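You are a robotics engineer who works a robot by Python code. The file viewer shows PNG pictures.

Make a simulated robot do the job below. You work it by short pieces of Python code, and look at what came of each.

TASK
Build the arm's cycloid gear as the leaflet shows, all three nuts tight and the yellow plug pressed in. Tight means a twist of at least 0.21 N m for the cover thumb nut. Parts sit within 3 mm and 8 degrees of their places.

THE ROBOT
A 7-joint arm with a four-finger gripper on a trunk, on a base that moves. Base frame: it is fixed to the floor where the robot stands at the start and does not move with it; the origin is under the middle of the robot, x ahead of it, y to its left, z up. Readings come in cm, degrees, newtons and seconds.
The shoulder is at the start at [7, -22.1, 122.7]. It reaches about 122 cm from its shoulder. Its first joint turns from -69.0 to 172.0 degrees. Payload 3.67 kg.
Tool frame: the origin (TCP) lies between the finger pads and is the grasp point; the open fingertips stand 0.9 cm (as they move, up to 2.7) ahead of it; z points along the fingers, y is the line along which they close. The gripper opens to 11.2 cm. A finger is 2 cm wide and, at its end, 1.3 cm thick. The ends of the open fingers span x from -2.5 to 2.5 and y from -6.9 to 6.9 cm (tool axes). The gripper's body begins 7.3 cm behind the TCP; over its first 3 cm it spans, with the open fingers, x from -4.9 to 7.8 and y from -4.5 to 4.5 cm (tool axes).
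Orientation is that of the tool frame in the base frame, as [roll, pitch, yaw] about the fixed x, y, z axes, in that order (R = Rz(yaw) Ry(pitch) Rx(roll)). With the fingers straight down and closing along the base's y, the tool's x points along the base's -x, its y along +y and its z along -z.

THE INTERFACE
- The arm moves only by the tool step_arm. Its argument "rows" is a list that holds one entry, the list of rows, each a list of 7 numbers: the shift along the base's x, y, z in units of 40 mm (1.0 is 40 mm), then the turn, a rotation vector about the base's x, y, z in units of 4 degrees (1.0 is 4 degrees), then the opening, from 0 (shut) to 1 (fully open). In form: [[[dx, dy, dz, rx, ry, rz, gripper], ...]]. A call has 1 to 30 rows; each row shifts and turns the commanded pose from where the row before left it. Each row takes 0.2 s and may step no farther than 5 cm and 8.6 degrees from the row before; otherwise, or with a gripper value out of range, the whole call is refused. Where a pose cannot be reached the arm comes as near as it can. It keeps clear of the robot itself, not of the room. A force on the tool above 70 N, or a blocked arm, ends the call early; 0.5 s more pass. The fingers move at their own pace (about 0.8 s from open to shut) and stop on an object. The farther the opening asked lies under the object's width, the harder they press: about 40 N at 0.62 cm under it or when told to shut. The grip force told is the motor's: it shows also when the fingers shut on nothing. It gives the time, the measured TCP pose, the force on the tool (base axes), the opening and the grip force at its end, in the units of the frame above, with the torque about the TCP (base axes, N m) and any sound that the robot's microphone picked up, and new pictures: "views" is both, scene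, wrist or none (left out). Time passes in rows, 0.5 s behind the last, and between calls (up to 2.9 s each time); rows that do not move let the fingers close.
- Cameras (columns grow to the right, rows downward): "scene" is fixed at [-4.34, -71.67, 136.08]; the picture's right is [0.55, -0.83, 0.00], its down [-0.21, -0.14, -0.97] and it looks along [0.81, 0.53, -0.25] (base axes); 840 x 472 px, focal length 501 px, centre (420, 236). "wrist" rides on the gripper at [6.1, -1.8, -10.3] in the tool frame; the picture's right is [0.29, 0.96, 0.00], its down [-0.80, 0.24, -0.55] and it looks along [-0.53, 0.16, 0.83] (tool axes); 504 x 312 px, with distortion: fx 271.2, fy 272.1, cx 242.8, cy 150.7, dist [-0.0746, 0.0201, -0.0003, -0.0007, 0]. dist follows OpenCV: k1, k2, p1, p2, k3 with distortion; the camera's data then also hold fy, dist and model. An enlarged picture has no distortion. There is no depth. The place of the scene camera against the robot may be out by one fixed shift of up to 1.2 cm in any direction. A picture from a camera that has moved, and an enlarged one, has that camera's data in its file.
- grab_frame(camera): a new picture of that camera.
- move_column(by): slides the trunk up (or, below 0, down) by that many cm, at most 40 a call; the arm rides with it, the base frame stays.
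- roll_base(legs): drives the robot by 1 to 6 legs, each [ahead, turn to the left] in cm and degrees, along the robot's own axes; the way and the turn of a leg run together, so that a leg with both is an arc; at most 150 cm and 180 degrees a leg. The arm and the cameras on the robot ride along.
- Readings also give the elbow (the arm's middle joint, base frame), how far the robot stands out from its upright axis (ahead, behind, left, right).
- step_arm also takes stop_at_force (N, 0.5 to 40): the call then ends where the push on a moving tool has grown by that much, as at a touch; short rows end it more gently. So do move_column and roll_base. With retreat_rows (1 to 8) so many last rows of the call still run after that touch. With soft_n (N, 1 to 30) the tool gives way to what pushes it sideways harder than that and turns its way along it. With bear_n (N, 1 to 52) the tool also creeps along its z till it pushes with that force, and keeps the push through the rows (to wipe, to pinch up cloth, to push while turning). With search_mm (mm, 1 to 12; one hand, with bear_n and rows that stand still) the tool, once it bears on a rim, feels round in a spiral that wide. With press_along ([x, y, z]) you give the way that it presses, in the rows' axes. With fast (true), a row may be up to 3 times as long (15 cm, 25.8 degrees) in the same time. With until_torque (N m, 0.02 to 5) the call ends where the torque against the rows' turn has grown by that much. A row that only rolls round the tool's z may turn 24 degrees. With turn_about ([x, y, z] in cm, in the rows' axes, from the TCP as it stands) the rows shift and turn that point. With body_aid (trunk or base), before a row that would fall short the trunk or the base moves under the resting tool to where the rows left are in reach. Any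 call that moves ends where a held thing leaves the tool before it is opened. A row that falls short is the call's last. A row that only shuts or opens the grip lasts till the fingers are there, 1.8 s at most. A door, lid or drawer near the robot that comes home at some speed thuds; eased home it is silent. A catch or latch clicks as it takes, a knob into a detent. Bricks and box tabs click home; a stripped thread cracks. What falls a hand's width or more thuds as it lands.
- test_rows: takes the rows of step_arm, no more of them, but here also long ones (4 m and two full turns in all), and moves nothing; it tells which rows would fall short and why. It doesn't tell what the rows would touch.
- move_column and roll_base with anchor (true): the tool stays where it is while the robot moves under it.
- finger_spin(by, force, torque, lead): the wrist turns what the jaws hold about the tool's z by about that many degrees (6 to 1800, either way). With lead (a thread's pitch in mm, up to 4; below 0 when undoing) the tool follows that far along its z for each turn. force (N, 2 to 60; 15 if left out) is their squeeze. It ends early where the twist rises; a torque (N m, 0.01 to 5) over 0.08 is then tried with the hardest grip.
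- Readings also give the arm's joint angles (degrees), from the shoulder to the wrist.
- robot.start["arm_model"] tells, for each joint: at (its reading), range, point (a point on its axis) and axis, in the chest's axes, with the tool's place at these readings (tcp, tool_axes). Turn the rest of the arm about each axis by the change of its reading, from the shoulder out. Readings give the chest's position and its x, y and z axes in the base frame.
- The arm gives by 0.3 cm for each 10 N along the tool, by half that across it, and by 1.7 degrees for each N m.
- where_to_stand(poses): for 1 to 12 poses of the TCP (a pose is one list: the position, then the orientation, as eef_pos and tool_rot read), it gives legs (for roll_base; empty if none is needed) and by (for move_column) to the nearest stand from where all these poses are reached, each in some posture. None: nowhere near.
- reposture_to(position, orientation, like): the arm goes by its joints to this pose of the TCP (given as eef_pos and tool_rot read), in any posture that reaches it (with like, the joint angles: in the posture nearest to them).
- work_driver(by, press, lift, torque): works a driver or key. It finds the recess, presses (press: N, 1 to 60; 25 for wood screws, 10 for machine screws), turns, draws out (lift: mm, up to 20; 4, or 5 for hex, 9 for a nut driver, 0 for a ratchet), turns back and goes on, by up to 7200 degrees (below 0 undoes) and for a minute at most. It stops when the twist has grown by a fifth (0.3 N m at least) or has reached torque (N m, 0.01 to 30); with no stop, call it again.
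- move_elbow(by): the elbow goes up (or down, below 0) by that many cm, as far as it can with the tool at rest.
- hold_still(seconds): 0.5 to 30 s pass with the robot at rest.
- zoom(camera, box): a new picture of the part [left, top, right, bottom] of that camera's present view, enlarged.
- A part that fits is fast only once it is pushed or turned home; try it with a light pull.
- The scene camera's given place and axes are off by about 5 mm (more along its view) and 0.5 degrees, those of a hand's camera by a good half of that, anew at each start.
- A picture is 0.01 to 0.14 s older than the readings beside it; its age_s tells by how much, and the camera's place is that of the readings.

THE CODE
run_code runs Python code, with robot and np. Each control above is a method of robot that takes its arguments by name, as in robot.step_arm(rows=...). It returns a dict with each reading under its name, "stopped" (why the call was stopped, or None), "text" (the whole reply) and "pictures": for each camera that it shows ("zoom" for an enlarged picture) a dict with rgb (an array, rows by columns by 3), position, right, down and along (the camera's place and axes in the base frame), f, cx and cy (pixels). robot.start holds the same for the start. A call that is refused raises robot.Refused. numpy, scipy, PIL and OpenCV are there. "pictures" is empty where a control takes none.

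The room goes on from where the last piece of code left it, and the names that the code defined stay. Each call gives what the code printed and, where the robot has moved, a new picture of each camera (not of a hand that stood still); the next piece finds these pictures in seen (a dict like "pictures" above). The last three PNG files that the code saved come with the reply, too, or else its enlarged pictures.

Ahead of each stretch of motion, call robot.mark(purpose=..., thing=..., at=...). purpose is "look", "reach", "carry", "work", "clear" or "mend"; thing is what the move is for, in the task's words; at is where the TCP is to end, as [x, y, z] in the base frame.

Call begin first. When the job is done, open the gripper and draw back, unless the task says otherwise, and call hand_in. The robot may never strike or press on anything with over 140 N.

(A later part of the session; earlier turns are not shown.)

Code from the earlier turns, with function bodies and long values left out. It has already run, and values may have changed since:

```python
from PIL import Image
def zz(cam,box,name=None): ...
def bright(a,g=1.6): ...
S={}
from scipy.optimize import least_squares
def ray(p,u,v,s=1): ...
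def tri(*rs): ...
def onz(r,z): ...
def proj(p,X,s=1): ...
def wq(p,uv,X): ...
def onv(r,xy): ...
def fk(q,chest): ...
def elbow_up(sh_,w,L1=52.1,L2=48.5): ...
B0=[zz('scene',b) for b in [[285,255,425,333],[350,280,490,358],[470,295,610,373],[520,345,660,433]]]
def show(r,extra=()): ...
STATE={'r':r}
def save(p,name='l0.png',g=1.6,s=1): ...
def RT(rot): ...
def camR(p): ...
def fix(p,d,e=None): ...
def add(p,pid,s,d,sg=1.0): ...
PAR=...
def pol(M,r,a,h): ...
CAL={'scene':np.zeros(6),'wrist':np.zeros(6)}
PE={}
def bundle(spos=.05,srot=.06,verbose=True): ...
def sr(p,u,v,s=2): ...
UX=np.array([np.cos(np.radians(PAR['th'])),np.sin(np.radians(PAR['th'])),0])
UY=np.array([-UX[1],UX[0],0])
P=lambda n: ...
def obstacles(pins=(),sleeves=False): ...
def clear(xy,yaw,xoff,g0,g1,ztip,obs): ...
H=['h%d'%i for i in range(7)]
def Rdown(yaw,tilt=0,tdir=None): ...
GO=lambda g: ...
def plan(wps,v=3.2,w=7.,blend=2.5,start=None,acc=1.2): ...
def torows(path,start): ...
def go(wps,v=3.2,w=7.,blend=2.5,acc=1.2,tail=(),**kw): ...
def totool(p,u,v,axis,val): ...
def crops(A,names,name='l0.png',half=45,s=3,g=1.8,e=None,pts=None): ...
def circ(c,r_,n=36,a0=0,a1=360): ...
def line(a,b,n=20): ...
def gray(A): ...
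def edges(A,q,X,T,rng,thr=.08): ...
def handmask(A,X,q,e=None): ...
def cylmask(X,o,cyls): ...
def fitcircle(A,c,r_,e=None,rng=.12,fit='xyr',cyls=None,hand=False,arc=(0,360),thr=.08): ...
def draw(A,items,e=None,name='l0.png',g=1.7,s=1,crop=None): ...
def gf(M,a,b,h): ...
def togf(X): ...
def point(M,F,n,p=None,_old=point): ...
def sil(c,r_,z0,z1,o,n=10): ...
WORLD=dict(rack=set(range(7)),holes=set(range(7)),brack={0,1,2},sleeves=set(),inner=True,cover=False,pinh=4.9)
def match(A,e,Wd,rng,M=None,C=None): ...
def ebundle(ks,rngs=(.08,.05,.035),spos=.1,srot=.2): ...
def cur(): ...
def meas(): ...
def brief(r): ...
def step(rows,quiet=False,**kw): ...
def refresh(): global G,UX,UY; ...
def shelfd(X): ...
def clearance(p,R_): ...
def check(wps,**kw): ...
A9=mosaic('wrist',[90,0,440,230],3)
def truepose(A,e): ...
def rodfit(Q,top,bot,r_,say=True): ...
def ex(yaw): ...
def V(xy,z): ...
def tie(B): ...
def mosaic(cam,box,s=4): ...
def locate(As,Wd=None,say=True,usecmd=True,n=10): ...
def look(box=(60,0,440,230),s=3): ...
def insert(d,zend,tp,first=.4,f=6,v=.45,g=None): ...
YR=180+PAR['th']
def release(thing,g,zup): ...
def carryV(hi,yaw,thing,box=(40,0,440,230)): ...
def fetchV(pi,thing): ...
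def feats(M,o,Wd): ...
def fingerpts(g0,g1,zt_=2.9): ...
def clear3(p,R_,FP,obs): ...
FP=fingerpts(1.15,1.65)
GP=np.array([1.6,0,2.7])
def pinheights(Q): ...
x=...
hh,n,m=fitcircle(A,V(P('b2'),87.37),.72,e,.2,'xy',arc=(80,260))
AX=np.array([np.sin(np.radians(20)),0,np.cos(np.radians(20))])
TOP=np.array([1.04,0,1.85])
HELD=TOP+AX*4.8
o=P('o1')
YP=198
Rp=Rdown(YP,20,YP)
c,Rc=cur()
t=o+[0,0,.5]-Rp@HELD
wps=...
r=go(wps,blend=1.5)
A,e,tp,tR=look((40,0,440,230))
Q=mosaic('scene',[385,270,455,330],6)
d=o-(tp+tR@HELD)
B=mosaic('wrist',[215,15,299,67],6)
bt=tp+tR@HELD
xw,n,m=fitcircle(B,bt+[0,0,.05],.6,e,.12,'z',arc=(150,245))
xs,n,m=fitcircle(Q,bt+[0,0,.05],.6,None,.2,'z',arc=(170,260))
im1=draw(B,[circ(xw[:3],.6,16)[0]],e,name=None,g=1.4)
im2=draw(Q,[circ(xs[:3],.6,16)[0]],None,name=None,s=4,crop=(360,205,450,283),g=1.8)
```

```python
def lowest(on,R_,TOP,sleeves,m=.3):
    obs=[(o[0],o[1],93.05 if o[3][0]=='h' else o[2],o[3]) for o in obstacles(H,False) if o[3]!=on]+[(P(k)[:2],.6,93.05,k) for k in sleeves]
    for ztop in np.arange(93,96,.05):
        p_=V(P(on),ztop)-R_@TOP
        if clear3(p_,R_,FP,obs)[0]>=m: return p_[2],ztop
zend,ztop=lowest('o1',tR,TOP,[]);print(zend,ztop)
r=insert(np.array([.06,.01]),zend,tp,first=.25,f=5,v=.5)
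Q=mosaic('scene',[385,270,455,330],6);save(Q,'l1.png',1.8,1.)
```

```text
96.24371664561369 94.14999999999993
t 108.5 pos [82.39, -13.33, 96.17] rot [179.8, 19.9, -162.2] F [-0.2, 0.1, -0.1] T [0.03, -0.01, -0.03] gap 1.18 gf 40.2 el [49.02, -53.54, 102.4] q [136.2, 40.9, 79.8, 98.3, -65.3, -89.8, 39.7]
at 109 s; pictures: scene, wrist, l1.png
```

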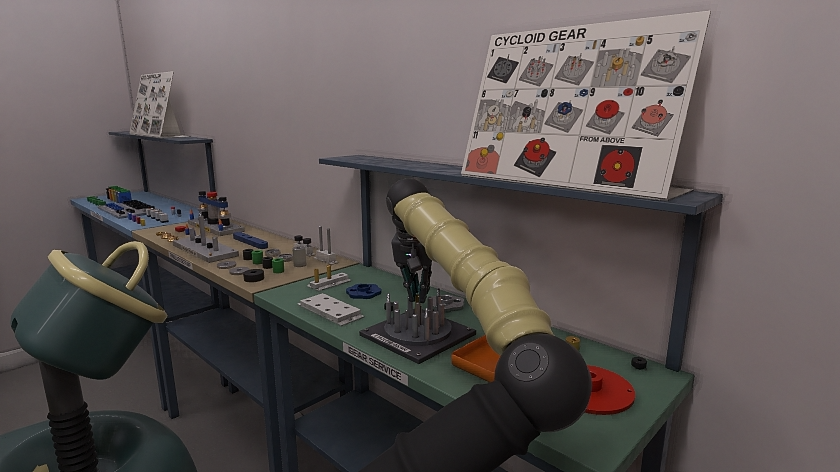

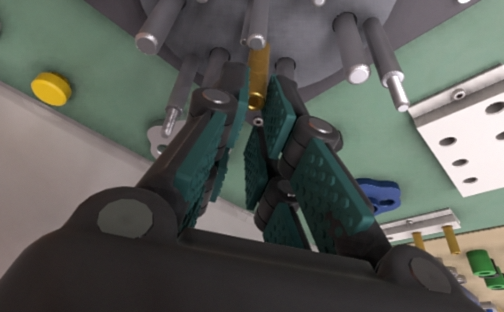

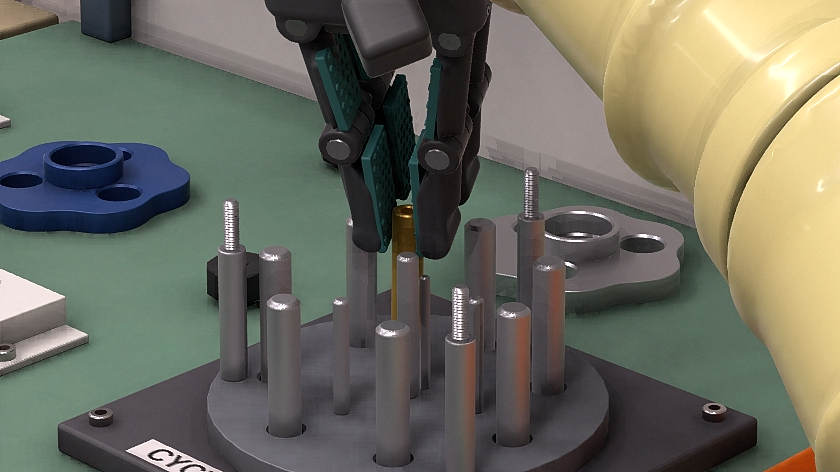

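```python
def fetch_sleeve(i,thing,prev):
    release(prev,1.7,99)
    c,Rc=cur();g=STATE['g']
    Rg=Rdown(YR,20,YR);b=P(f'b{i}')+[.05,.05,0];t=V(b,b[2]-1.05)-Rg@GP
    wps=[(c+[0,0,2.6],None,g),(V(c+UY*3,100.),None,g),(V(t-UX*2-UY*5,97.5),Rg,GO(2.4)),(t-UX*.5+[0,0,2.4],Rg,GO(2.4)),(t,Rg,GO(2.4))]
    check(wps,blend=2)
    robot.mark(purpose='reach',thing=thing,at=[float(x) for x in t])
    r=go(wps,blend=2)
    A=mosaic('wrist',[200,20,326,125],4);e=np.zeros(6);tp,tR=truepose(A,e);print(tp,A['eef_read'],cur()[0])
    x,n,m=fitcircle(A,P(f'b{i}')-[0,0,.06],.6,e,.3,'xy');x2,n2,m2=fitcircle(A,x[:3],.6,e,.05,'xyz');print(x,m,x2,m2)
    top=tR.T@((x[:3]+x2[:3])/2+[0,0,.06]-tp);print('top in tool',top)
    draw(A,[circ(x2[:3],.6,16)[0]],e,g=1.2)
    return top
top=fetch_sleeve(1,'bronze sleeve 2','bronze sleeve 1')
Q=mosaic('scene',[385,280,455,340],6);save(Q,'l1.png',1.8,1.)
```

```text
rows 18 shelf clearance wrist/forearm/body [7.05 6.85 6.6 ] every row is in reach
t 113.8 pos [93.6, 24.05, 93.25] rot [-179.8, 20.1, 169.4] F [-0.2, -0.5, -1.2] T [0.02, -0.03, 0.0] gap 2.41 gf 0.0 el [59.83, -13.77, 105.43] q [130.4, -5.3, 74.3, 57.1, -65.2, -90.5, 68.7] 
[93.52 23.83 93.17] [93.6  24.05 93.25] [93.39 23.97 93.18]
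[93.01 23.9  91.09  0.6 ] 0.75 [93.19 23.91 90.89  0.6 ] 0.15
top in tool [1.13 0.   1.84]
at 114 s; pictures: scene, wrist, l0.png, l1.png
```

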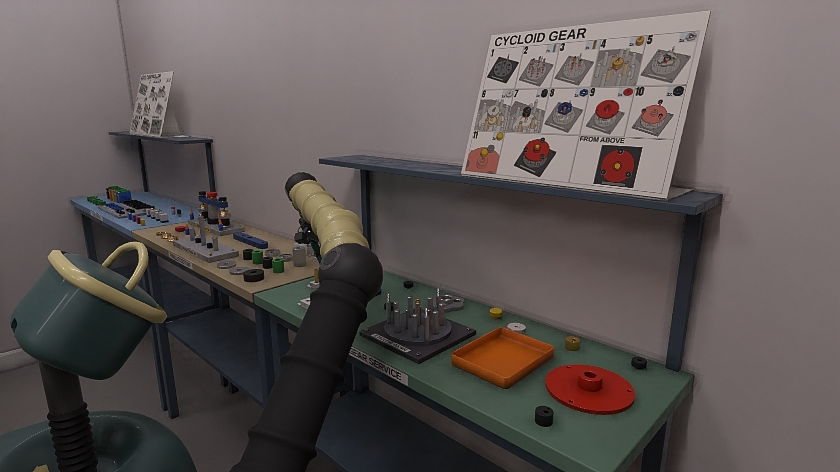

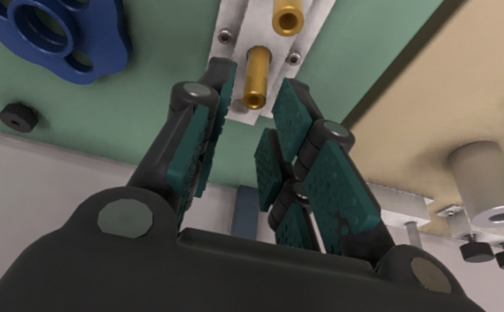

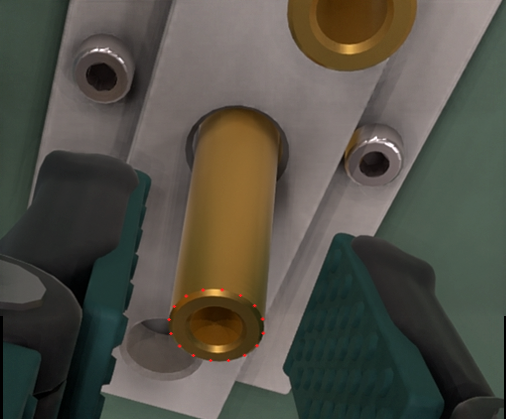

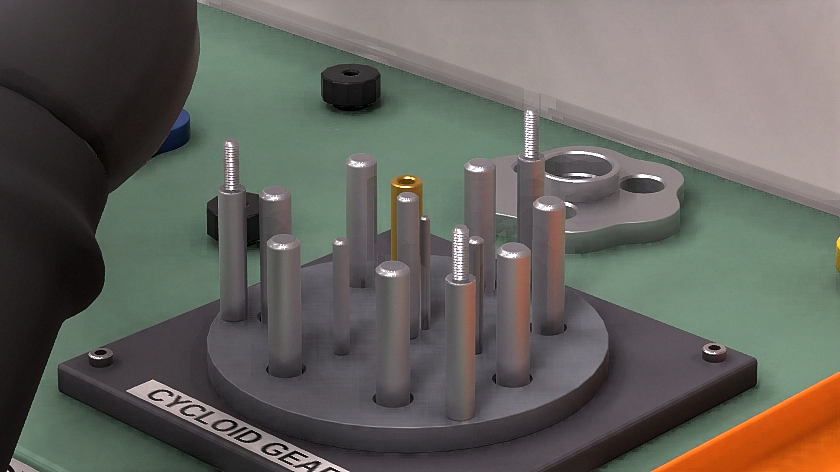

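```python
WORLD['sleeves']={1};WORLD['brack']={0}
xs,n,m=fitcircle(Q,V(P('o1'),92.9),.6,None,.2,'z',arc=(-50,110));print('sleeve top',xs[2]+.06-PAR['zt'],m)
def carry_sleeve(on,YP,thing,top,box):
    global TOP,HELD
    TOP=np.array([top[0],0,top[2]]);HELD=TOP+AX*4.95
    r=step([[0,0,0,0,0,0,0.0]],quiet=True);print(r['finger_gap'],r['force']);assert r['finger_gap']>1.05
    o=P(on);Rp=Rdown(YP,20,YP);c,Rc=cur();t=o+[0,0,.5]-Rp@HELD
    wps=[(c+[0,0,2.6],None,0),(c-UX*2.5-UY*6+[0,0,5],None,0),(V(t+UY*13,102.8),Rdown((YP*2+YR)/3,20,(YP*2+YR)/3),0),(V(t,102.8),Rp,0),(t,Rp,0)]
    check(wps,blend=1.5)
    robot.mark(purpose='carry',thing=thing,at=[float(t[0]),float(t[1]),96.3])
    r=go(wps,blend=1.5)
    A,e,tp,tR=look((40,0,440,230))
    Q=mosaic('scene',box,6);save(Q,'l1.png',1.8,1.)
    bt=tp+tR@HELD;d=o-bt;print('pin top minus bottom',d);rodfit(Q,tp+tR@(TOP+AX*1.5),bt,.6)
    B=mosaic('wrist',[215,15,299,67],6)
    xw,n,m=fitcircle(B,bt+[0,0,.05],.6,e,.12,'z',arc=(YP-45,YP+45));print('wrist z',xw[2]-bt[2]-.05,n,m)
    xs,n,m=fitcircle(Q,bt+[0,0,.05],.6,None,.2,'z',arc=(170,260));print('scene z',xs[2]-bt[2]-.05,n,m)
    draw(B,[circ(bt+[0,0,.05],.6,16)[0],circ(o,.3,12)[0]],e,g=1.4)
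    return A,e,tp,tR,d
A,e,tp,tR,d=carry_sleeve('o2',140,'bronze sleeve 2',top,[385,275,455,335])
```

```text
sleeve top 4.952139212470058 0.36
1.2 [0.0, 0.2, -0.9]
rows 19 shelf clearance wrist/forearm/body [6.64 6.44 7.05] every row is in reach
t 118.5 pos [80.09, -18.15, 99.92] rot [180.0, 19.6, 139.7] F [-0.3, 0.1, 0.0] T [0.0, 0.02, 0.04] gap 1.2 gf 39.6 el [44.66, -49.29, 110.02] q [148.2, 35.2, 66.1, 94.8, -63.7, -100.8, 90.2] 
locate [ 80.03 -18.14  99.99] [-179.78   19.73  139.86] minus cmd [0.01 0.06 0.01] score 77/86 med 0.24 sd [0.07 0.03 0.04]
pin top minus bottom [ 0.03 -0.07 -0.51]
lat [ 0.54 -0.84  0.  ] offsets [[-0.14 -0.14 -0.15 -0.15 -0.15]
 [-0.21 -0.21  0.19  0.18 -0.2 ]]
wrist z -0.19805599421192993 41 1.25
scene z 0.02205134511076494 64 1.01
at 118 s; pictures: scene, wrist, l1.png, l0.png
```

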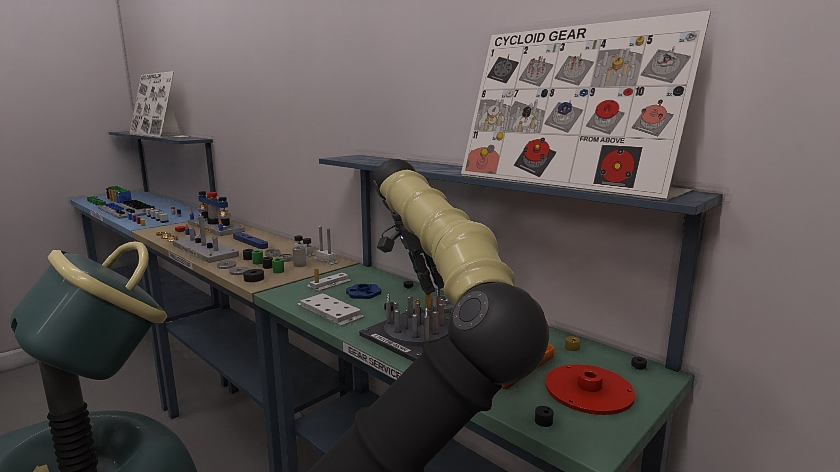

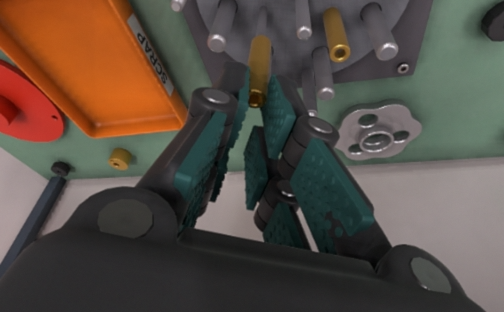

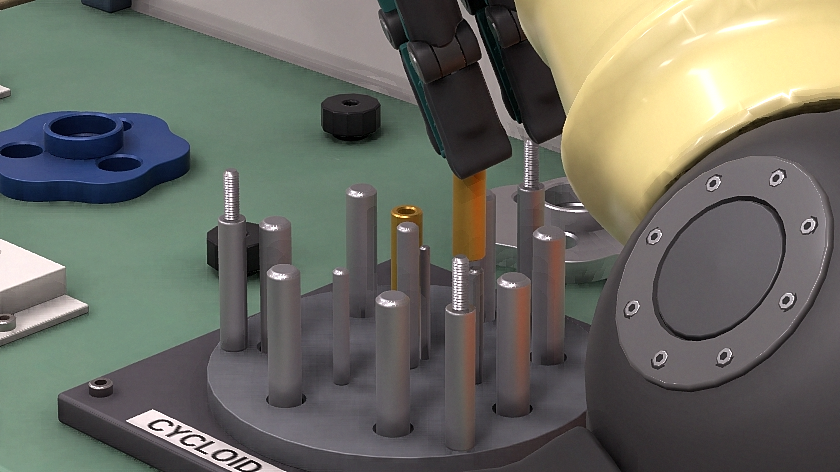

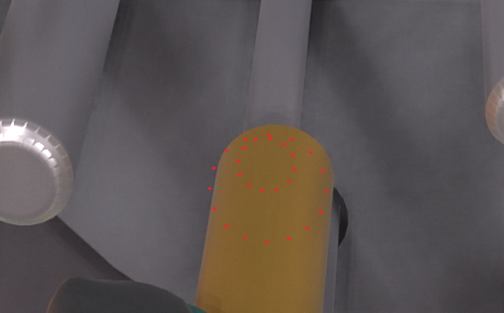

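```python
TOP=TOP+np.array([.15,.04,-.05])
zend,ztop=lowest('o2',tR,TOP,['o1']);print(zend,ztop)
r=insert(np.array([.13,-.2]),zend,tp,first=.15,f=5,v=.5)
```

```text
96.61782218955653 94.49999999999991
t 120.4 pos [80.26, -18.22, 96.56] rot [-179.9, 19.6, 139.7] F [-0.8, -0.4, -0.5] T [0.01, 0.06, 0.0] gap 1.2 gf 39.5 el [44.65, -50.2, 108.96] q [147.2, 36.3, 65.1, 98.1, -64.8, -98.5, 91.9]
at 120 s; pictures: scene, wrist
```

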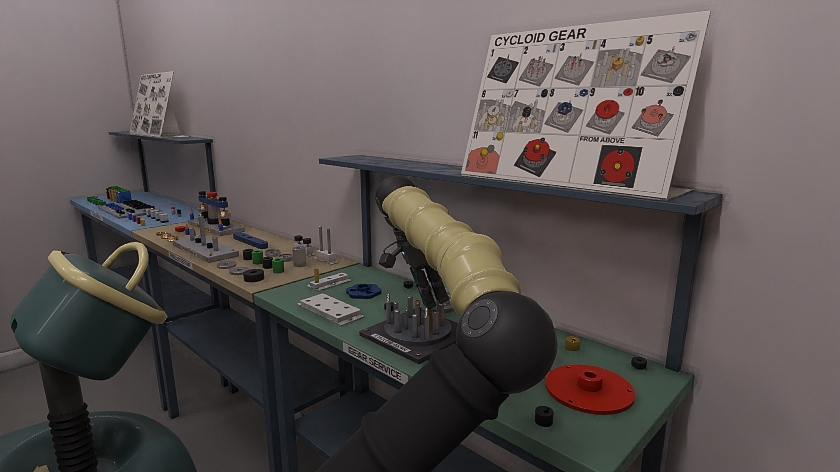

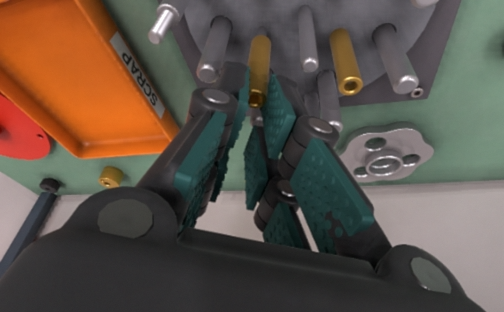

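```python
top=fetch_sleeve(0,'bronze sleeve 3','bronze sleeve 2')
WORLD['sleeves']={1,2};WORLD['brack']=set()
assert abs(top[1])<.3 and .7<top[0]<1.6 and top[2]<2.0
A,e,tp,tR,d=carry_sleeve('o0',158,'bronze sleeve 3',top+[.05,0,0],[385,275,455,335])
```

```text
rows 19 shelf clearance wrist/forearm/body [10.57 10.37  7.48] every row is in reach
t 125.3 pos [89.32, 24.9, 93.16] rot [-179.9, 20.0, 169.3] F [0.0, -0.8, -0.6] T [-0.01, -0.01, 0.01] gap 2.29 gf 0.1 el [58.67, -15.46, 107.12] q [132.4, -3.7, 75.5, 63.9, -64.2, -90.0, 73.8] 
[89.28 24.8  93.12] [89.32 24.9  93.16] [89.27 24.76 93.18]
[88.89 24.8  91.09  0.6 ] 0.78 [89.09 24.81 90.87  0.6 ] 0.19
top in tool [ 0.98 -0.04  1.86]
1.18 [-1.1, 0.6, -1.0]
rows 18 shelf clearance wrist/forearm/body [10.77 10.57 10.97] every row is in reach
t 129.7 pos [77.35, -13.89, 100.03] rot [180.0, 19.6, 157.9] F [0.5, -0.3, -0.5] T [0.0, 0.01, 0.01] gap 1.18 gf 39.7 el [44.99, -50.1, 108.87] q [146.5, 36.4, 72.5, 99.1, -63.2, -98.1, 78.9] 
locate [ 77.21 -13.96 100.07] [-179.91   19.6   158.07] minus cmd [-0.03  0.09  0.1 ] score 82/102 med 0.38 sd [0.05 0.02 0.04]
pin top minus bottom [ 0.08 -0.1  -0.6 ]
lat [ 0.58 -0.82  0.  ] offsets [[-0.02 -0.01 -0.01 -0.01 -0.01]
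 [-0.06 -0.05 -0.06 -0.06 -0.06]]
wrist z 0.029367843385853118 72 0.16
scene z 0.054582855955641205 72 0.2
at 130 s; pictures: scene, wrist, l1.png, l0.png
```

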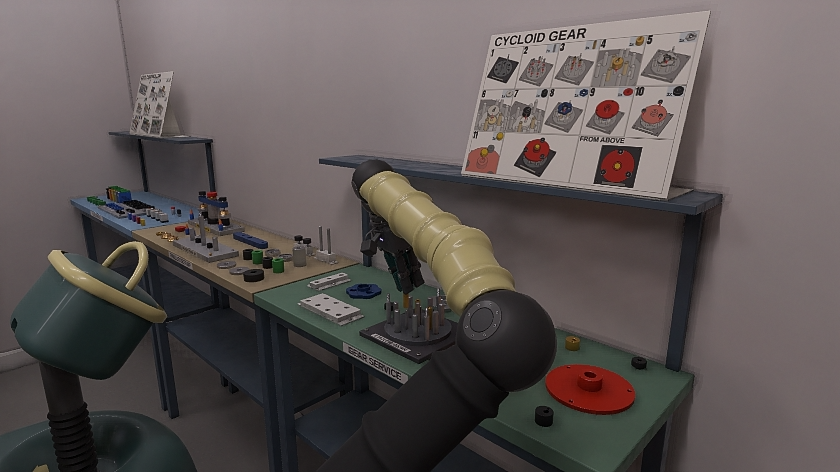

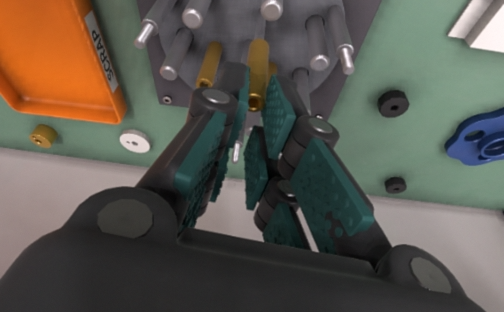

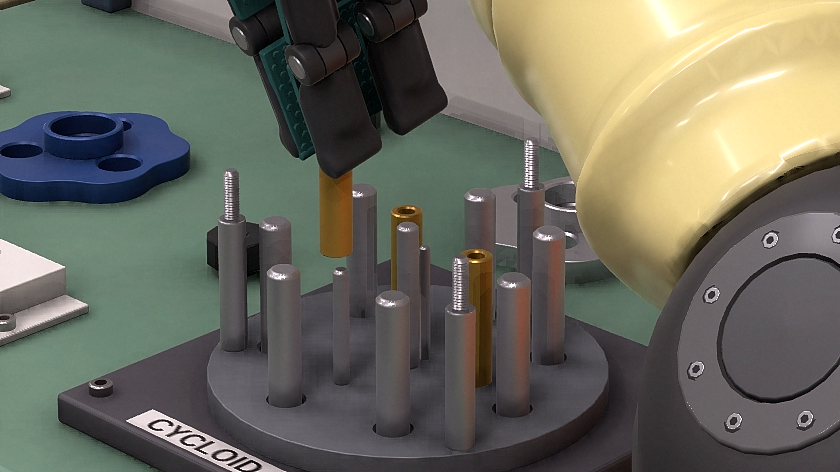

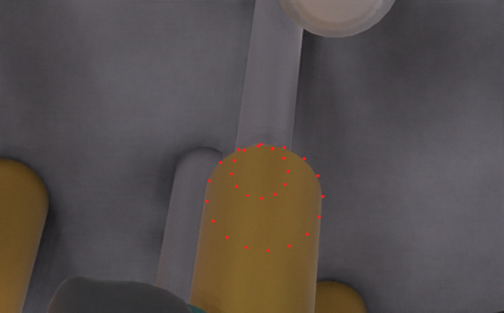

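```python
zend,ztop=lowest('o0',tR,TOP,['o1','o2']);print(zend,ztop)
r=insert(np.array([.10,-.125]),zend,tp,first=.25,f=5,v=.5)
A,e,tp,tR=look((20,0,440,230))
BW=(mosaic('wrist',[0,105,170,190],6),e);save(BW[0],'l0.png',1.3)
Qb=zz('scene',[555,328,595,352]);Qb['cam']='scene'
save(B0[2],'l1.png',1.6,2)
```

```text
96.05142572520289 93.94999999999995
t 131.8 pos [77.43, -14.11, 97.13] rot [179.8, 19.6, 157.8] F [1.4, 4.3, -0.9] T [0.11, -0.16, -0.01] gap 1.18 gf 40.0 el [45.14, -51.37, 107.84] q [145.7, 37.6, 71.6, 102.1, -64.2, -95.8, 80.4] STOP stopped in row 8: the force on the tool changed by as much as was asked; the commanded pose now lies on the row's line, as far along as the tool got
   > stopped in row 8: the force on the tool changed by as much as was asked; the commanded pose now lies on the row's line, as far along as the tool got
locate [ 77.3  -14.11  97.06] [179.83  19.64 157.95] minus cmd [-0.05  0.06 -0.07] score 50/78 med 0.32 sd [0.03 0.02 0.05]
at 132 s; pictures: scene, wrist, l0.png, l1.png
```

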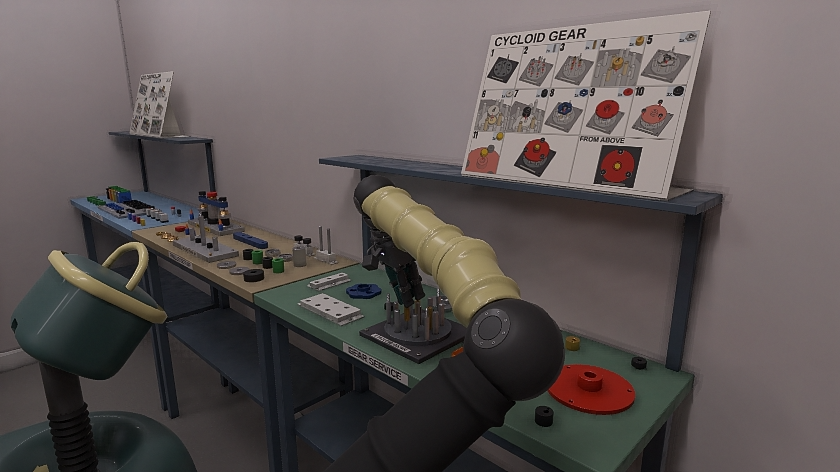

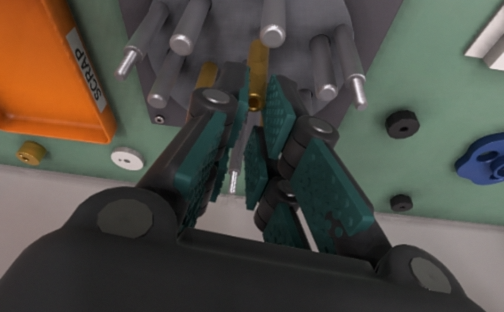

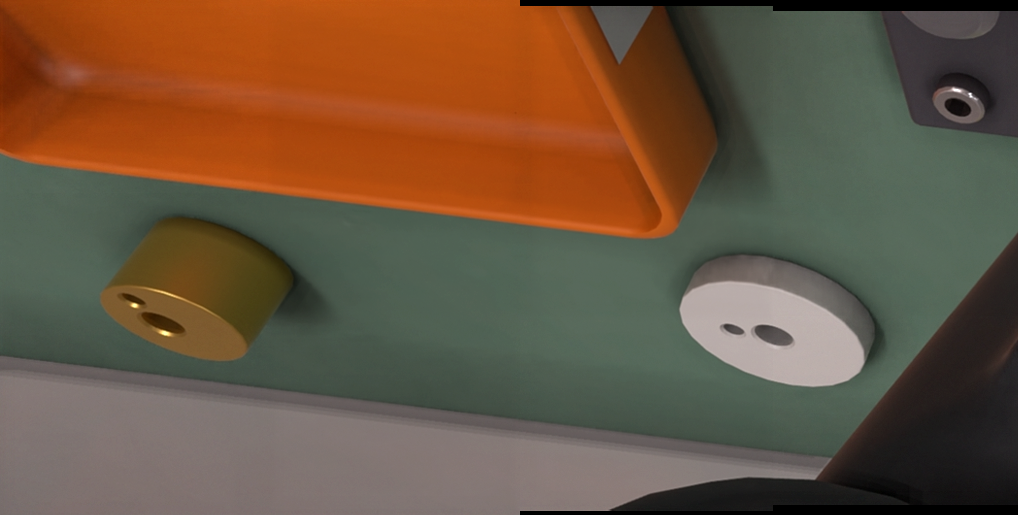

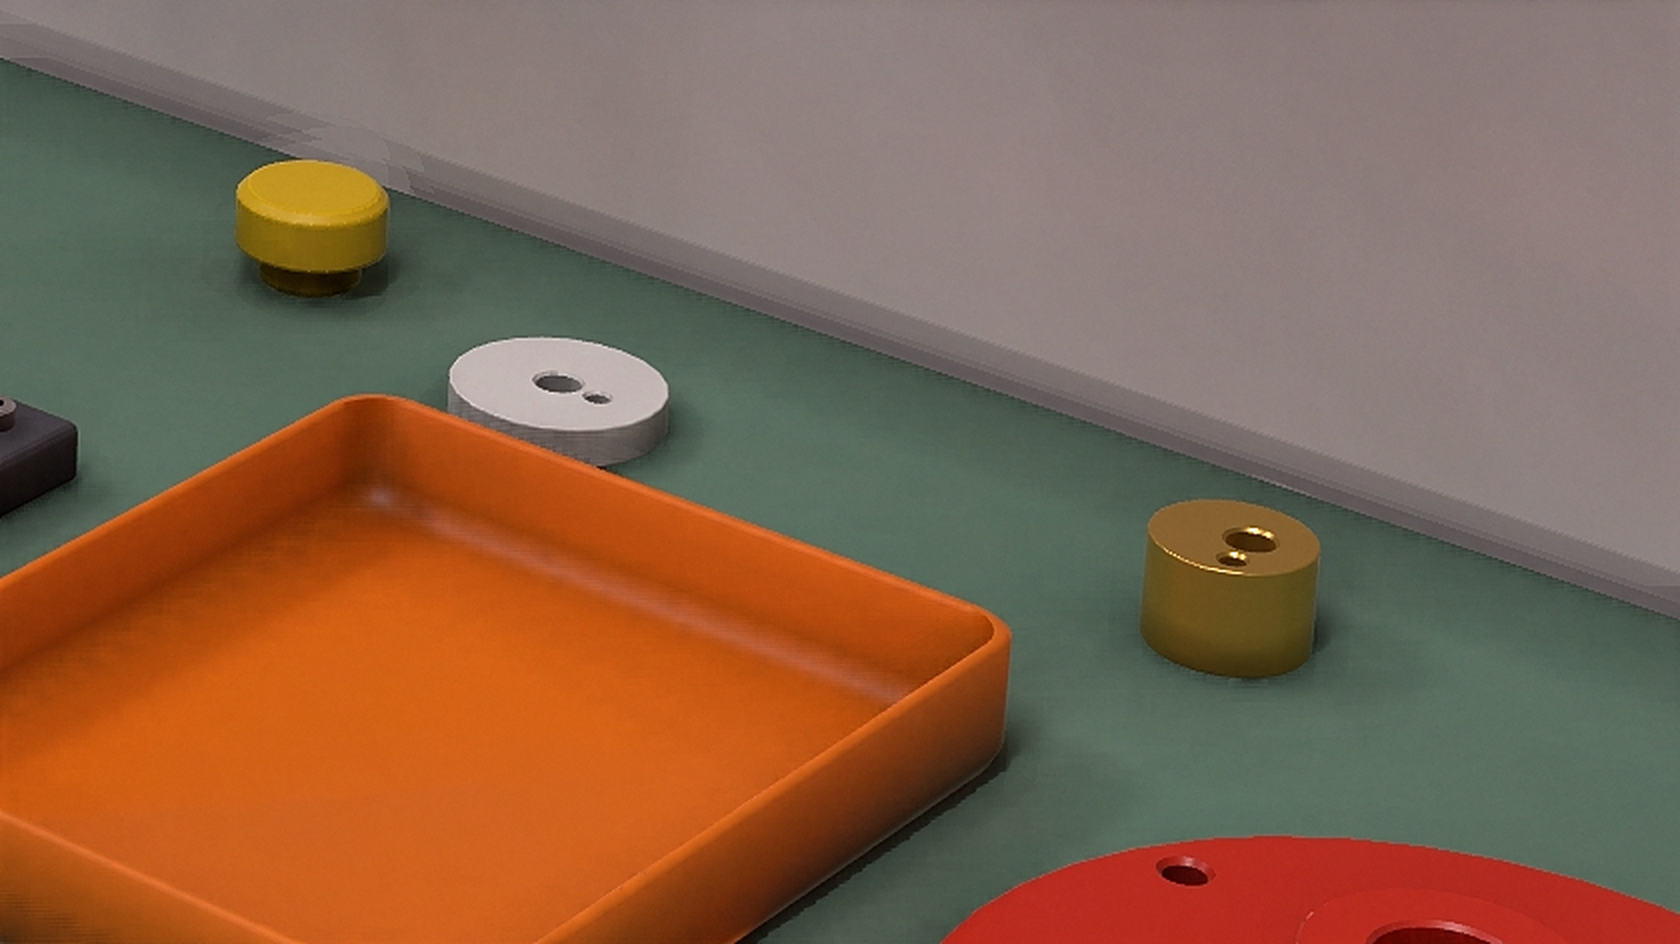

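```python
r=insert(np.array([.03,.09]),zend+.05,tp,first=.25,f=6,v=.4)
qw=fix(BW[0],CAL['wrist'],BW[1]);Z2=B0[2]
for n,a,b in[('brass bore',(1250,539),(162,323)),('brass small',(1232,558),(131,300)),('white bore',(558,381),(773,336)),('white small',(597,398),(733,330))]:
    print(n,tri(sr(Z2,*a),ray(qw,*b)))
ZB=PAR['zt']-2.2
def fit2(views,c,r_,fit='xyzr',rng=.15,arcs=None):
    x=np.r_[c,r_].astype(float);idx=['xyzr'.index(k) for k in fit];arcs=arcs or [(0,360)]*len(views)
    qs=[fix(A,CAL[A['cam']],e) for A,e in views]
    for rg in[rng,rng*.6,min(.06,rng*.4),.04]:
        ms=[edges(A,q,*circ(x[:3],x[3],72,*arc),rg) for (A,e),q,arc in zip(views,qs,arcs)]
        def res(y):
            z=x.copy();z[idx]=y;return np.concatenate([((proj(q,circ(z[:3],z[3],72,*arc)[0])-m)*n).sum(1)[ok] for q,(m,n,ok),arc in zip(qs,ms,arcs)])
        s=least_squares(res,x[idx],loss='cauchy');x[idx]=s.x
    return x,round(float(np.median(np.abs(s.fun))),2)
vs=[(Z2,None),BW]
c,_=tri(sr(Z2,1234,537),ray(qw,175,322));print('brass top',fit2(vs,c,1.4))
c,_=tri(sr(Z2,558,383),ray(qw,774,334));print('white top',fit2(vs,c,1.9),ZB)
print('tray',[onz(sr(Z2,*uv),ZB+2.6) for uv in[(365,395),(1010,630)]],[onz(sr(S[2],*uv),ZB+2.6) for uv in[(12,410),(398,582)]],onv(sr(S[2],398,582),onz(sr(S[2],390,655),ZB)))
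```

```text
t 132.9 pos [77.51, -14.08, 96.33] rot [-179.9, 19.8, 157.9] F [-1.1, 2.0, 0.4] T [0.13, 0.08, -0.01] gap 1.18 gf 39.5 el [45.66, -51.08, 108.06] q [145.6, 37.7, 71.1, 103.0, -64.5, -95.2, 80.7] 
brass bore (array([ 92.26, -45.67,  87.79]), [0.03, 0.03])
brass small (array([ 91.35, -45.64,  87.81]), [0.02, 0.02])
white bore (array([ 94.04, -32.16,  86.59]), [0.02, 0.02])
white small (array([ 93.83, -33.03,  86.57]), [0.0, 0.0])
brass top (array([ 92.28, -45.37,  87.76,   1.44]), 0.41)
white top (array([ 94.03, -32.16,  86.57,   2.03]), 0.18) 85.79344633994785
tray [array([ 87.97, -30.93,  88.39]), array([ 85.6 , -43.68,  88.39])] [array([ 72.03, -27.97,  88.39]), array([ 69.62, -40.63,  88.39])] [ 70.39 -40.31  87.91]
at 133 s; pictures: scene, wrist
```

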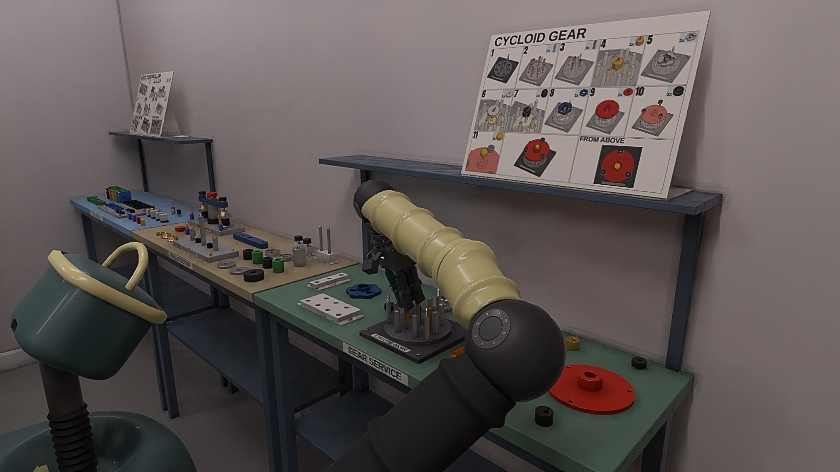

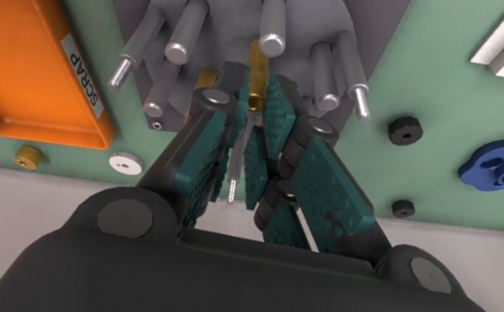

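```python
WORLD['sleeves']={0,1,2}
FT=np.array([0,0,2.7])
def fw(a,b,z,yaw,tilt,g):
    R_=Rdown(yaw,tilt);return (V(gf(PAR,a,b,0),z)-R_@FT,R_,g)
def lowcheck(wps,**kw):
    path,_=plan(wps,**kw)
    for p_,R_,g_ in path:
        X=np.array([[x,y,2.9] for x in(-2.5,2.5) for y in(-g_*5.6-1.3,g_*5.6+1.3)])@R_.T+p_;f=p_+R_@FT
        print('(%.1f %.1f %.1f|%.1f)'%(*togf(f),X[:,2].min(),min(clearance(p_,R_))),end=' ')
    print()
BR=np.array([92.28,-45.37,87.79]);a,b=togf(BR);print(a,b,'tray',togf([87.97,-30.93]),togf([69.62,-40.63]))
release('bronze sleeve 3',1.7,99)
c,Rc=cur();g=STATE['g'];YP=165
wps=[(c+[0,0,2.8],None,g),fw(1,-6,97.6,160,21,GO(2.2)),fw(9,-22,94,YP,22,GO(3.4))]
wps2=[fw(a-1.2,b,90.3,YP,22,GO(4.2)),fw(a,b,88.5,YP,10,GO(4.2)),fw(a,b,87.1,YP,0,GO(4.2))]
check(wps+wps2,blend=2);lowcheck(wps+wps2,blend=2)
robot.mark(purpose='reach',thing='brass cam',at=[float(x) for x in wps2[-1][0]])
r=go(wps+wps2[:1],blend=2)
```

```text
18.10097980216031 -27.40439725024162 tray [ 11.24 -13.99] [ -5.04 -26.87]
rows 19 shelf clearance wrist/forearm/body [1.05 0.57 6.82] every row is in reach
(-1.3 0.5 93.3|13.2) (-1.3 0.3 94.9|12.5) (-0.5 -2.0 95.8|11.6) (0.6 -4.7 96.2|10.7) (1.7 -7.5 96.1|9.8) (3.1 -10.1 95.5|8.9) (4.4 -12.8 94.9|8.0) (5.7 -15.5 94.2|7.4) (7.1 -18.2 93.7|7.0) (8.4 -20.8 93.0|6.0) (10.3 -22.9 92.2|4.4) (12.7 -24.5 91.1|2.6) (15.0 -26.1 90.0|1.4) (16.9 -27.3 88.9|0.9) (17.7 -27.4 88.2|0.6) (18.1 -27.4 87.6|0.6) (18.1 -27.4 87.2|0.9) (18.1 -27.4 87.0|1.2) (18.1 -27.4 86.9|1.3) 
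t 137.4 pos [90.23, -44.84, 92.64] rot [178.4, 22.0, 164.6] F [0.0, -0.2, 0.7] T [0.0, 0.01, -0.02] gap 4.2 gf 0.1 el [41.67, -63.01, 96.17] q [139.6, 55.9, 65.9, 88.0, -78.3, -92.1, 43.0]
at 137 s; pictures: scene, wrist
```

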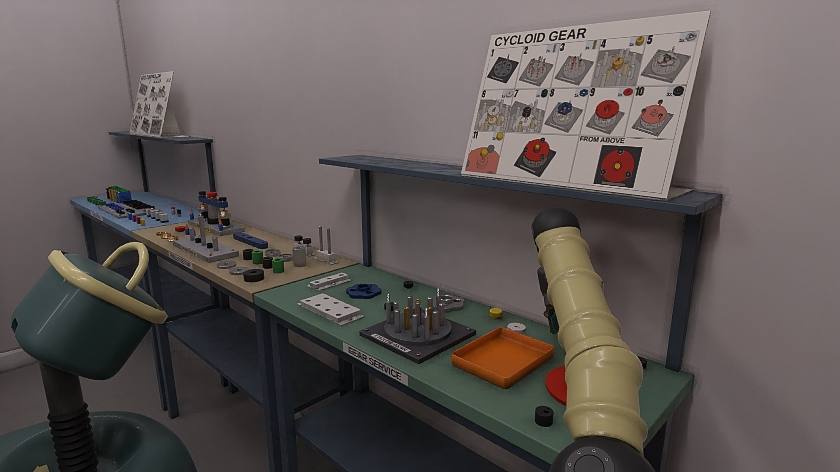

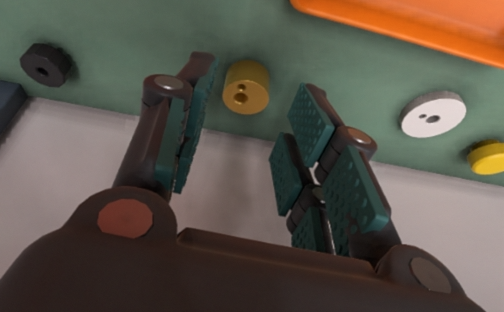

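```python
N3=mosaic('wrist',[5,30,89,100],6);WP=mosaic('wrist',[390,80,504,185],6);BRV=mosaic('wrist',[205,55,289,120],6)
x,n,m=fitcircle(BRV,BR,1.44,None,.3,'xy');print(x,n,m)
r=go(wps2[1:],v=1.6,w=5,blend=1)
A=mosaic('wrist',[185,60,311,160],6);save(A,'l0.png',1.5)
tp,tR=truepose(A,np.zeros(6));print(tp,cur()[0])
x,n,m=fitcircle(A,BR,1.44,None,.3,'xy');x2,n2,m2=fitcircle(A,x[:3],1.44,None,.05,'xyz');print(x,m,x2,m2,tR.T@(x[:3]-tp))
```

```text
[ 92.21 -45.46  87.79   1.44] 72 1.04
t 139.1 pos [92.46, -45.33, 89.78] rot [179.9, -0.1, 165.0] F [0.4, 0.1, -0.1] T [0.01, 0.0, -0.03] gap 4.2 gf 0.0 el [47.88, -58.01, 98.18] q [134.8, 46.9, 61.0, 71.4, -64.1, -104.7, 35.0] 
[ 92.46 -45.52  89.79] [ 92.28 -45.37  89.8 ]
[ 92.32 -45.5   87.79   1.44] 0.9 [ 92.43 -45.49  87.61   1.44] 0.56 [ 0.15 -0.02  2.  ]
at 139 s; pictures: scene, wrist, l0.png
```

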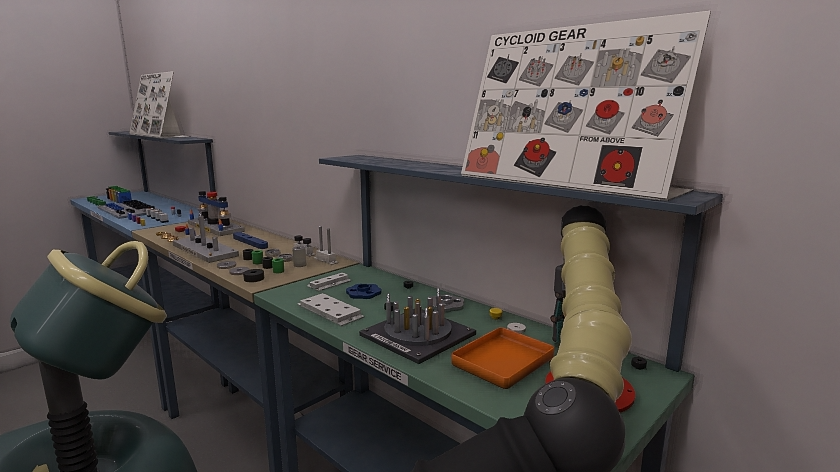

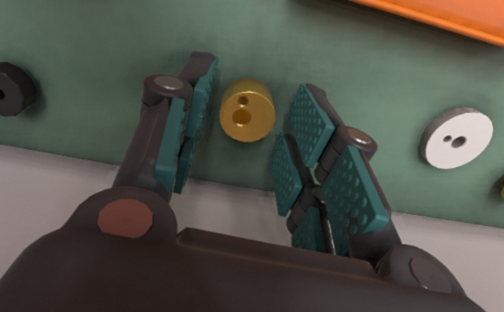

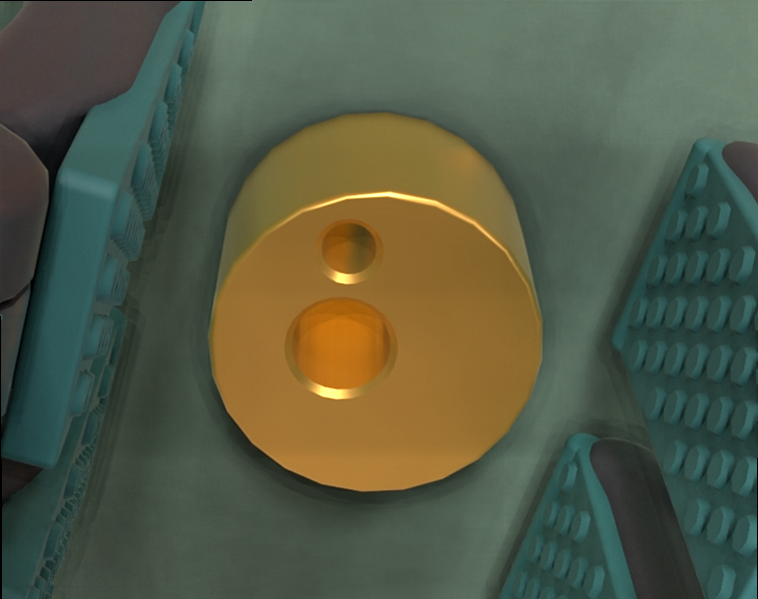

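```python
r=step([[0,0,0,0,0,0,GO(2.0)]])
def inhand(A,c0,R,holes,zt_):
    """circles on a face at tool z = zt_ , fitted in the tool frame"""
    B=dict(A);B.pop('g',None);tp,tR=truepose(A,np.zeros(6));Rf=Rdown(180)@tR.T   # a frame in which the tool points straight down
    q=fix(A,CAL['wrist']);pos=Rf@(q['position']-tp);Rc=Rf@camR(q)
    B.update(position=pos,right=Rc[:,0],down=Rc[:,1],along=Rc[:,2],cam='raw',eef=np.zeros(3));return B
CAL['raw']=np.zeros(6)
T2W=Rdown(180)
A=mosaic('wrist',[205,70,289,150],6);Bh=inhand(A,0,0,0,0)
def hfit(Bh,c,r_,rng=.12,fit='xy',arc=(0,360),thr=.08):
    x,n,m=fitcircle(Bh,T2W@np.array(c,float),r_,None,rng,fit,arc=arc,thr=thr);return np.r_[T2W.T@x[:3],x[3]],m
for z in(2.0,2.1):
    o_,m=hfit(Bh,[.05,0,z+.02],1.43,.2,'xyr');b_,m2=hfit(Bh,[o_[0]+.07,o_[1]-.29,z],.48,.08,'xyr',thr=.04);s_,m3=hfit(Bh,[o_[0]+.95,o_[1]-.5,z],.28,.08,'xyr',thr=.04)
    print(z,o_,m,b_,m2,s_,m3,np.linalg.norm(s_[:2]-b_[:2]),np.degrees(np.arctan2(*(s_-b_)[1::-1])),np.degrees(np.arctan2(*(o_-b_)[1::-1])),np.linalg.norm(o_[:2]-b_[:2]))
draw(Bh,[circ(T2W@k[:3],k[3],16)[0] for k in(o_,b_,s_)],g=1.4,s=1.3);
```

```text
t 139.6 pos [92.35, -45.41, 89.79] rot [179.9, -0.1, 165.0] F [-1.0, 0.0, -0.2] T [0.06, 0.0, -0.01] gap 2.77 gf 26.0 el [47.88, -58.01, 98.18] q [134.8, 46.9, 61.0, 71.4, -64.0, -104.7, 35.0] 
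   > mean force: [0.11, 0.42, 0.98]
2.0 [ 0.05 -0.01  2.02  1.42] 0.62 [ 0.05 -0.32  2.    0.44] 0.61 [ 0.93 -0.47  2.    0.24] 0.77 0.8922117714645414 -9.471265585209064 90.45219923940165 0.3122476026810708
2.1 [0.   0.01 2.12 1.43] 0.62 [ 0.   -0.31  2.1   0.44] 0.59 [ 0.89 -0.45  2.1   0.24] 0.77 0.8996255617361371 -9.45568011305285 90.46771912753755 0.31371044621658367
at 140 s; pictures: scene, wrist, l0.png
```

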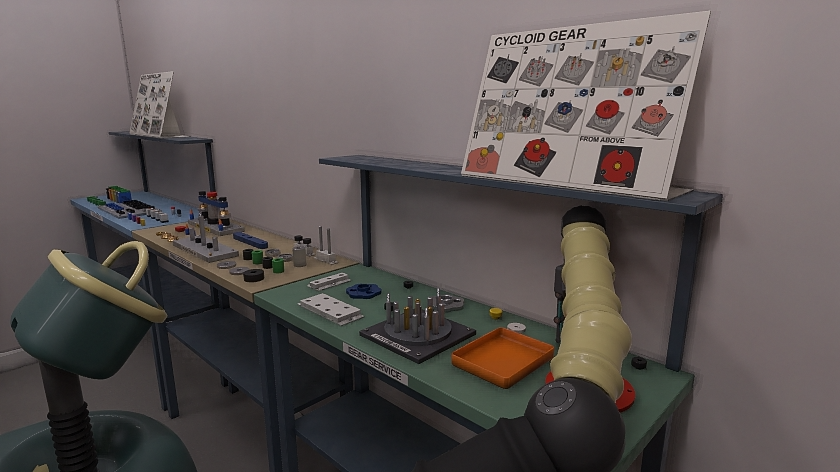

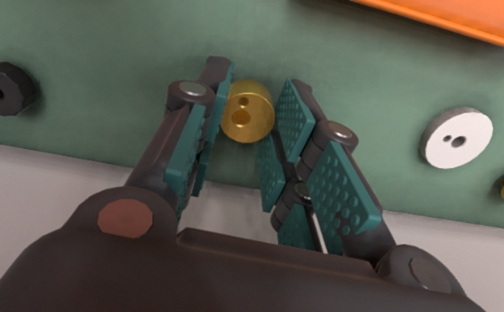

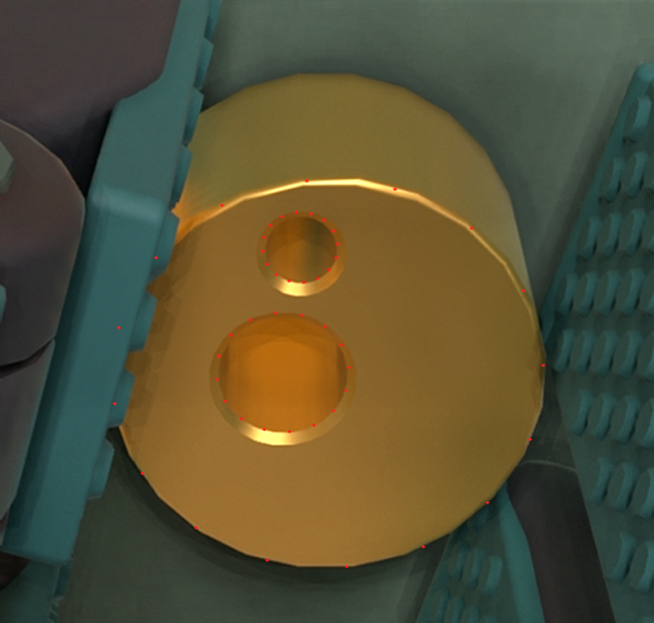

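```python
q=fix(Bh,CAL['raw']);a_=T2W.T@onz(ray(q,283,379,1.3),-2.1);b_=T2W.T@onz(ray(q,302,254,1.3),-2.1);print(a_,b_,np.degrees(np.arctan2(*(b_-a_)[1::-1])))
xc,_,m1=fitcircle(A9,P('c'),.27,PE[4],.05,'xyr');xd,_,m2=fitcircle(A9,P('d'),.12,PE[4],.04,'xyr');print(xc,xd,m1,m2,np.degrees(np.arctan2(*(xd-xc)[1::-1])),P('c'),P('d'))
xc,_,m1=fitcircle(A9,P('c')-[0,0,.13],.4,PE[4],.04,'xyr');xd,_,m2=fitcircle(A9,P('d')-[0,0,.07],.2,PE[4],.03,'xyr');print(xc,xd,m1,m2,np.degrees(np.arctan2(*(xd-xc)[1::-1])))
HELD=np.array([-.04,-.29,4.1]);KEY=-9.5;YP=360+PAR['th']+KEY
Rp=Rdown(YP);t=P('c')+[0,0,.5]-Rp@HELD;g=STATE['g'];a,b=togf(BR)
wps=[fw(a,b,88.0,165,3,g),fw(a-1,b+.5,90.3,168,21,g),fw(11,-22,93,205,22,g),fw(3,-9,97.6,285,10,g),(V(t,100.2),Rp,g),(t,Rp,g)]
check(wps,blend=1.5,w=8);lowcheck(wps,blend=1.5,w=8)
```

```text
[-0.04 -0.29  2.1 ] [ 0.85 -0.43  2.1 ] -8.763579673817809
[ 79.46 -15.08  93.5    0.26] [ 80.34 -15.28  92.4    0.13] 0.36 0.39 -12.535688968716492 [ 79.47 -15.13  93.5 ] [ 80.35 -15.29  92.4 ]
[ 79.5  -15.15  93.37   0.36] [ 80.36 -15.28  92.33   0.2 ] 0.52 0.16 -8.179284116069178
rows 29 shelf clearance wrist/forearm/body [0.77 0.29 4.04] every row is in reach
(18.1 -27.4 87.3|0.8) (17.9 -27.3 87.9|0.3) (17.5 -27.1 88.5|0.3) (17.0 -26.8 89.2|0.8) (15.8 -25.8 89.7|0.9) (14.5 -24.8 90.2|1.4) (13.2 -23.8 90.7|2.1) (11.9 -22.8 91.2|3.0) (10.8 -21.7 91.7|3.9) (10.0 -20.4 92.2|4.0) (9.3 -19.1 92.7|4.2) (8.5 -17.9 93.2|4.4) (7.7 -16.6 93.7|4.7) (7.0 -15.4 94.3|4.9) (6.2 -14.1 94.8|5.2) (5.4 -12.9 95.4|5.4) (4.7 -11.7 95.9|5.4) (3.9 -10.4 96.3|5.0) (3.2 -9.2 96.7|4.7) (2.7 -8.0 96.9|4.3) (2.3 -6.8 96.9|4.1) (1.8 -5.6 97.0|4.0) (1.4 -4.4 97.1|4.1) (1.0 -3.2 97.1|4.2) (0.6 -2.0 97.2|4.4) (0.2 -0.9 97.3|4.7) (0.0 -0.3 96.7|5.0) (-0.0 -0.3 95.6|5.1) (-0.0 -0.3 95.2|5.1)
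at 140 s; pictures: scene, wrist
```

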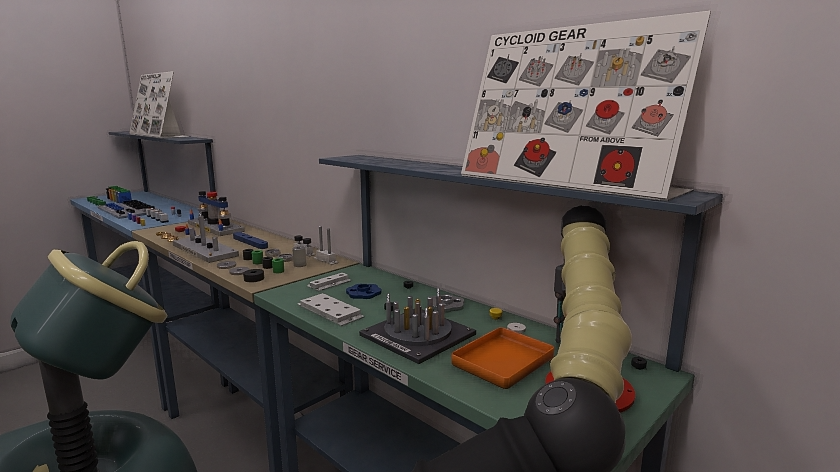

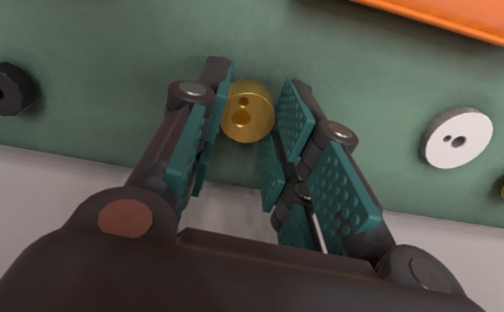

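```python
KEY=-9.1;YP=360+PAR['th']+KEY;Rp=Rdown(YP);t=P('c')+[0,0,.5]-Rp@HELD
wps=[fw(a,b,87.75,165,4,g),fw(a-1,b+.5,89.9,168,22,g),fw(11,-22,93,205,22,g),fw(3,-9,97.6,285,10,g),(V(t,100.2),Rp,g),(t,Rp,g)]
check(wps,blend=1.5,w=8)
robot.mark(purpose='carry',thing='brass cam',at=[float(t[0]),float(t[1]),96.1])
r=go(wps,blend=1.5,w=8)
A,e,tp,tR=look((40,0,440,230))
Q=mosaic('scene',[390,280,446,325],6);save(Q,'l1.png',1.8,1.2)
bt=tp+tR@HELD;d=P('c')-bt;print('shaft top minus bore',d,'key',np.degrees(np.arctan2(*(tR@[np.cos(np.radians(KEY)),np.sin(np.radians(KEY)),0])[1::-1])))
rodfit(Q,tp+tR@[0,0,3.1],tp+tR@[0,0,4.1],1.44)
draw(A,[feats(PAR,A['position'],WORLD)[0],circ(tp+tR@[-.04,-.29,2.1],.5,12)[0]],e,s=.9);
```

```text
rows 29 shelf clearance wrist/forearm/body [1.23 0.63 4.03] every row is in reach
t 145.9 pos [79.53, -15.24, 98.04] rot [179.9, 0.0, -19.8] F [-0.2, -0.1, -0.8] T [0.02, 0.0, 0.02] gap 2.77 gf 39.3 el [47.47, -49.04, 107.82] q [143.5, 34.9, 67.7, 89.2, -47.8, -102.0, -110.1] 
locate [ 79.46 -15.35  98.17] [179.9   -0.02 -19.67] minus cmd [0.06 0.07 0.07] score 68/114 med 0.39 sd [0.06 0.02 0.02]
shaft top minus bore [-0.06 -0.06 -0.57] key -10.571047968023164
lat [ 0.56 -0.83  0.  ] offsets [[ 0.07  0.04  0.03  0.03  0.03]
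 [-0.07  0.04  0.02  0.02  0.02]]
at 146 s; pictures: scene, wrist, l1.png, l0.png
```

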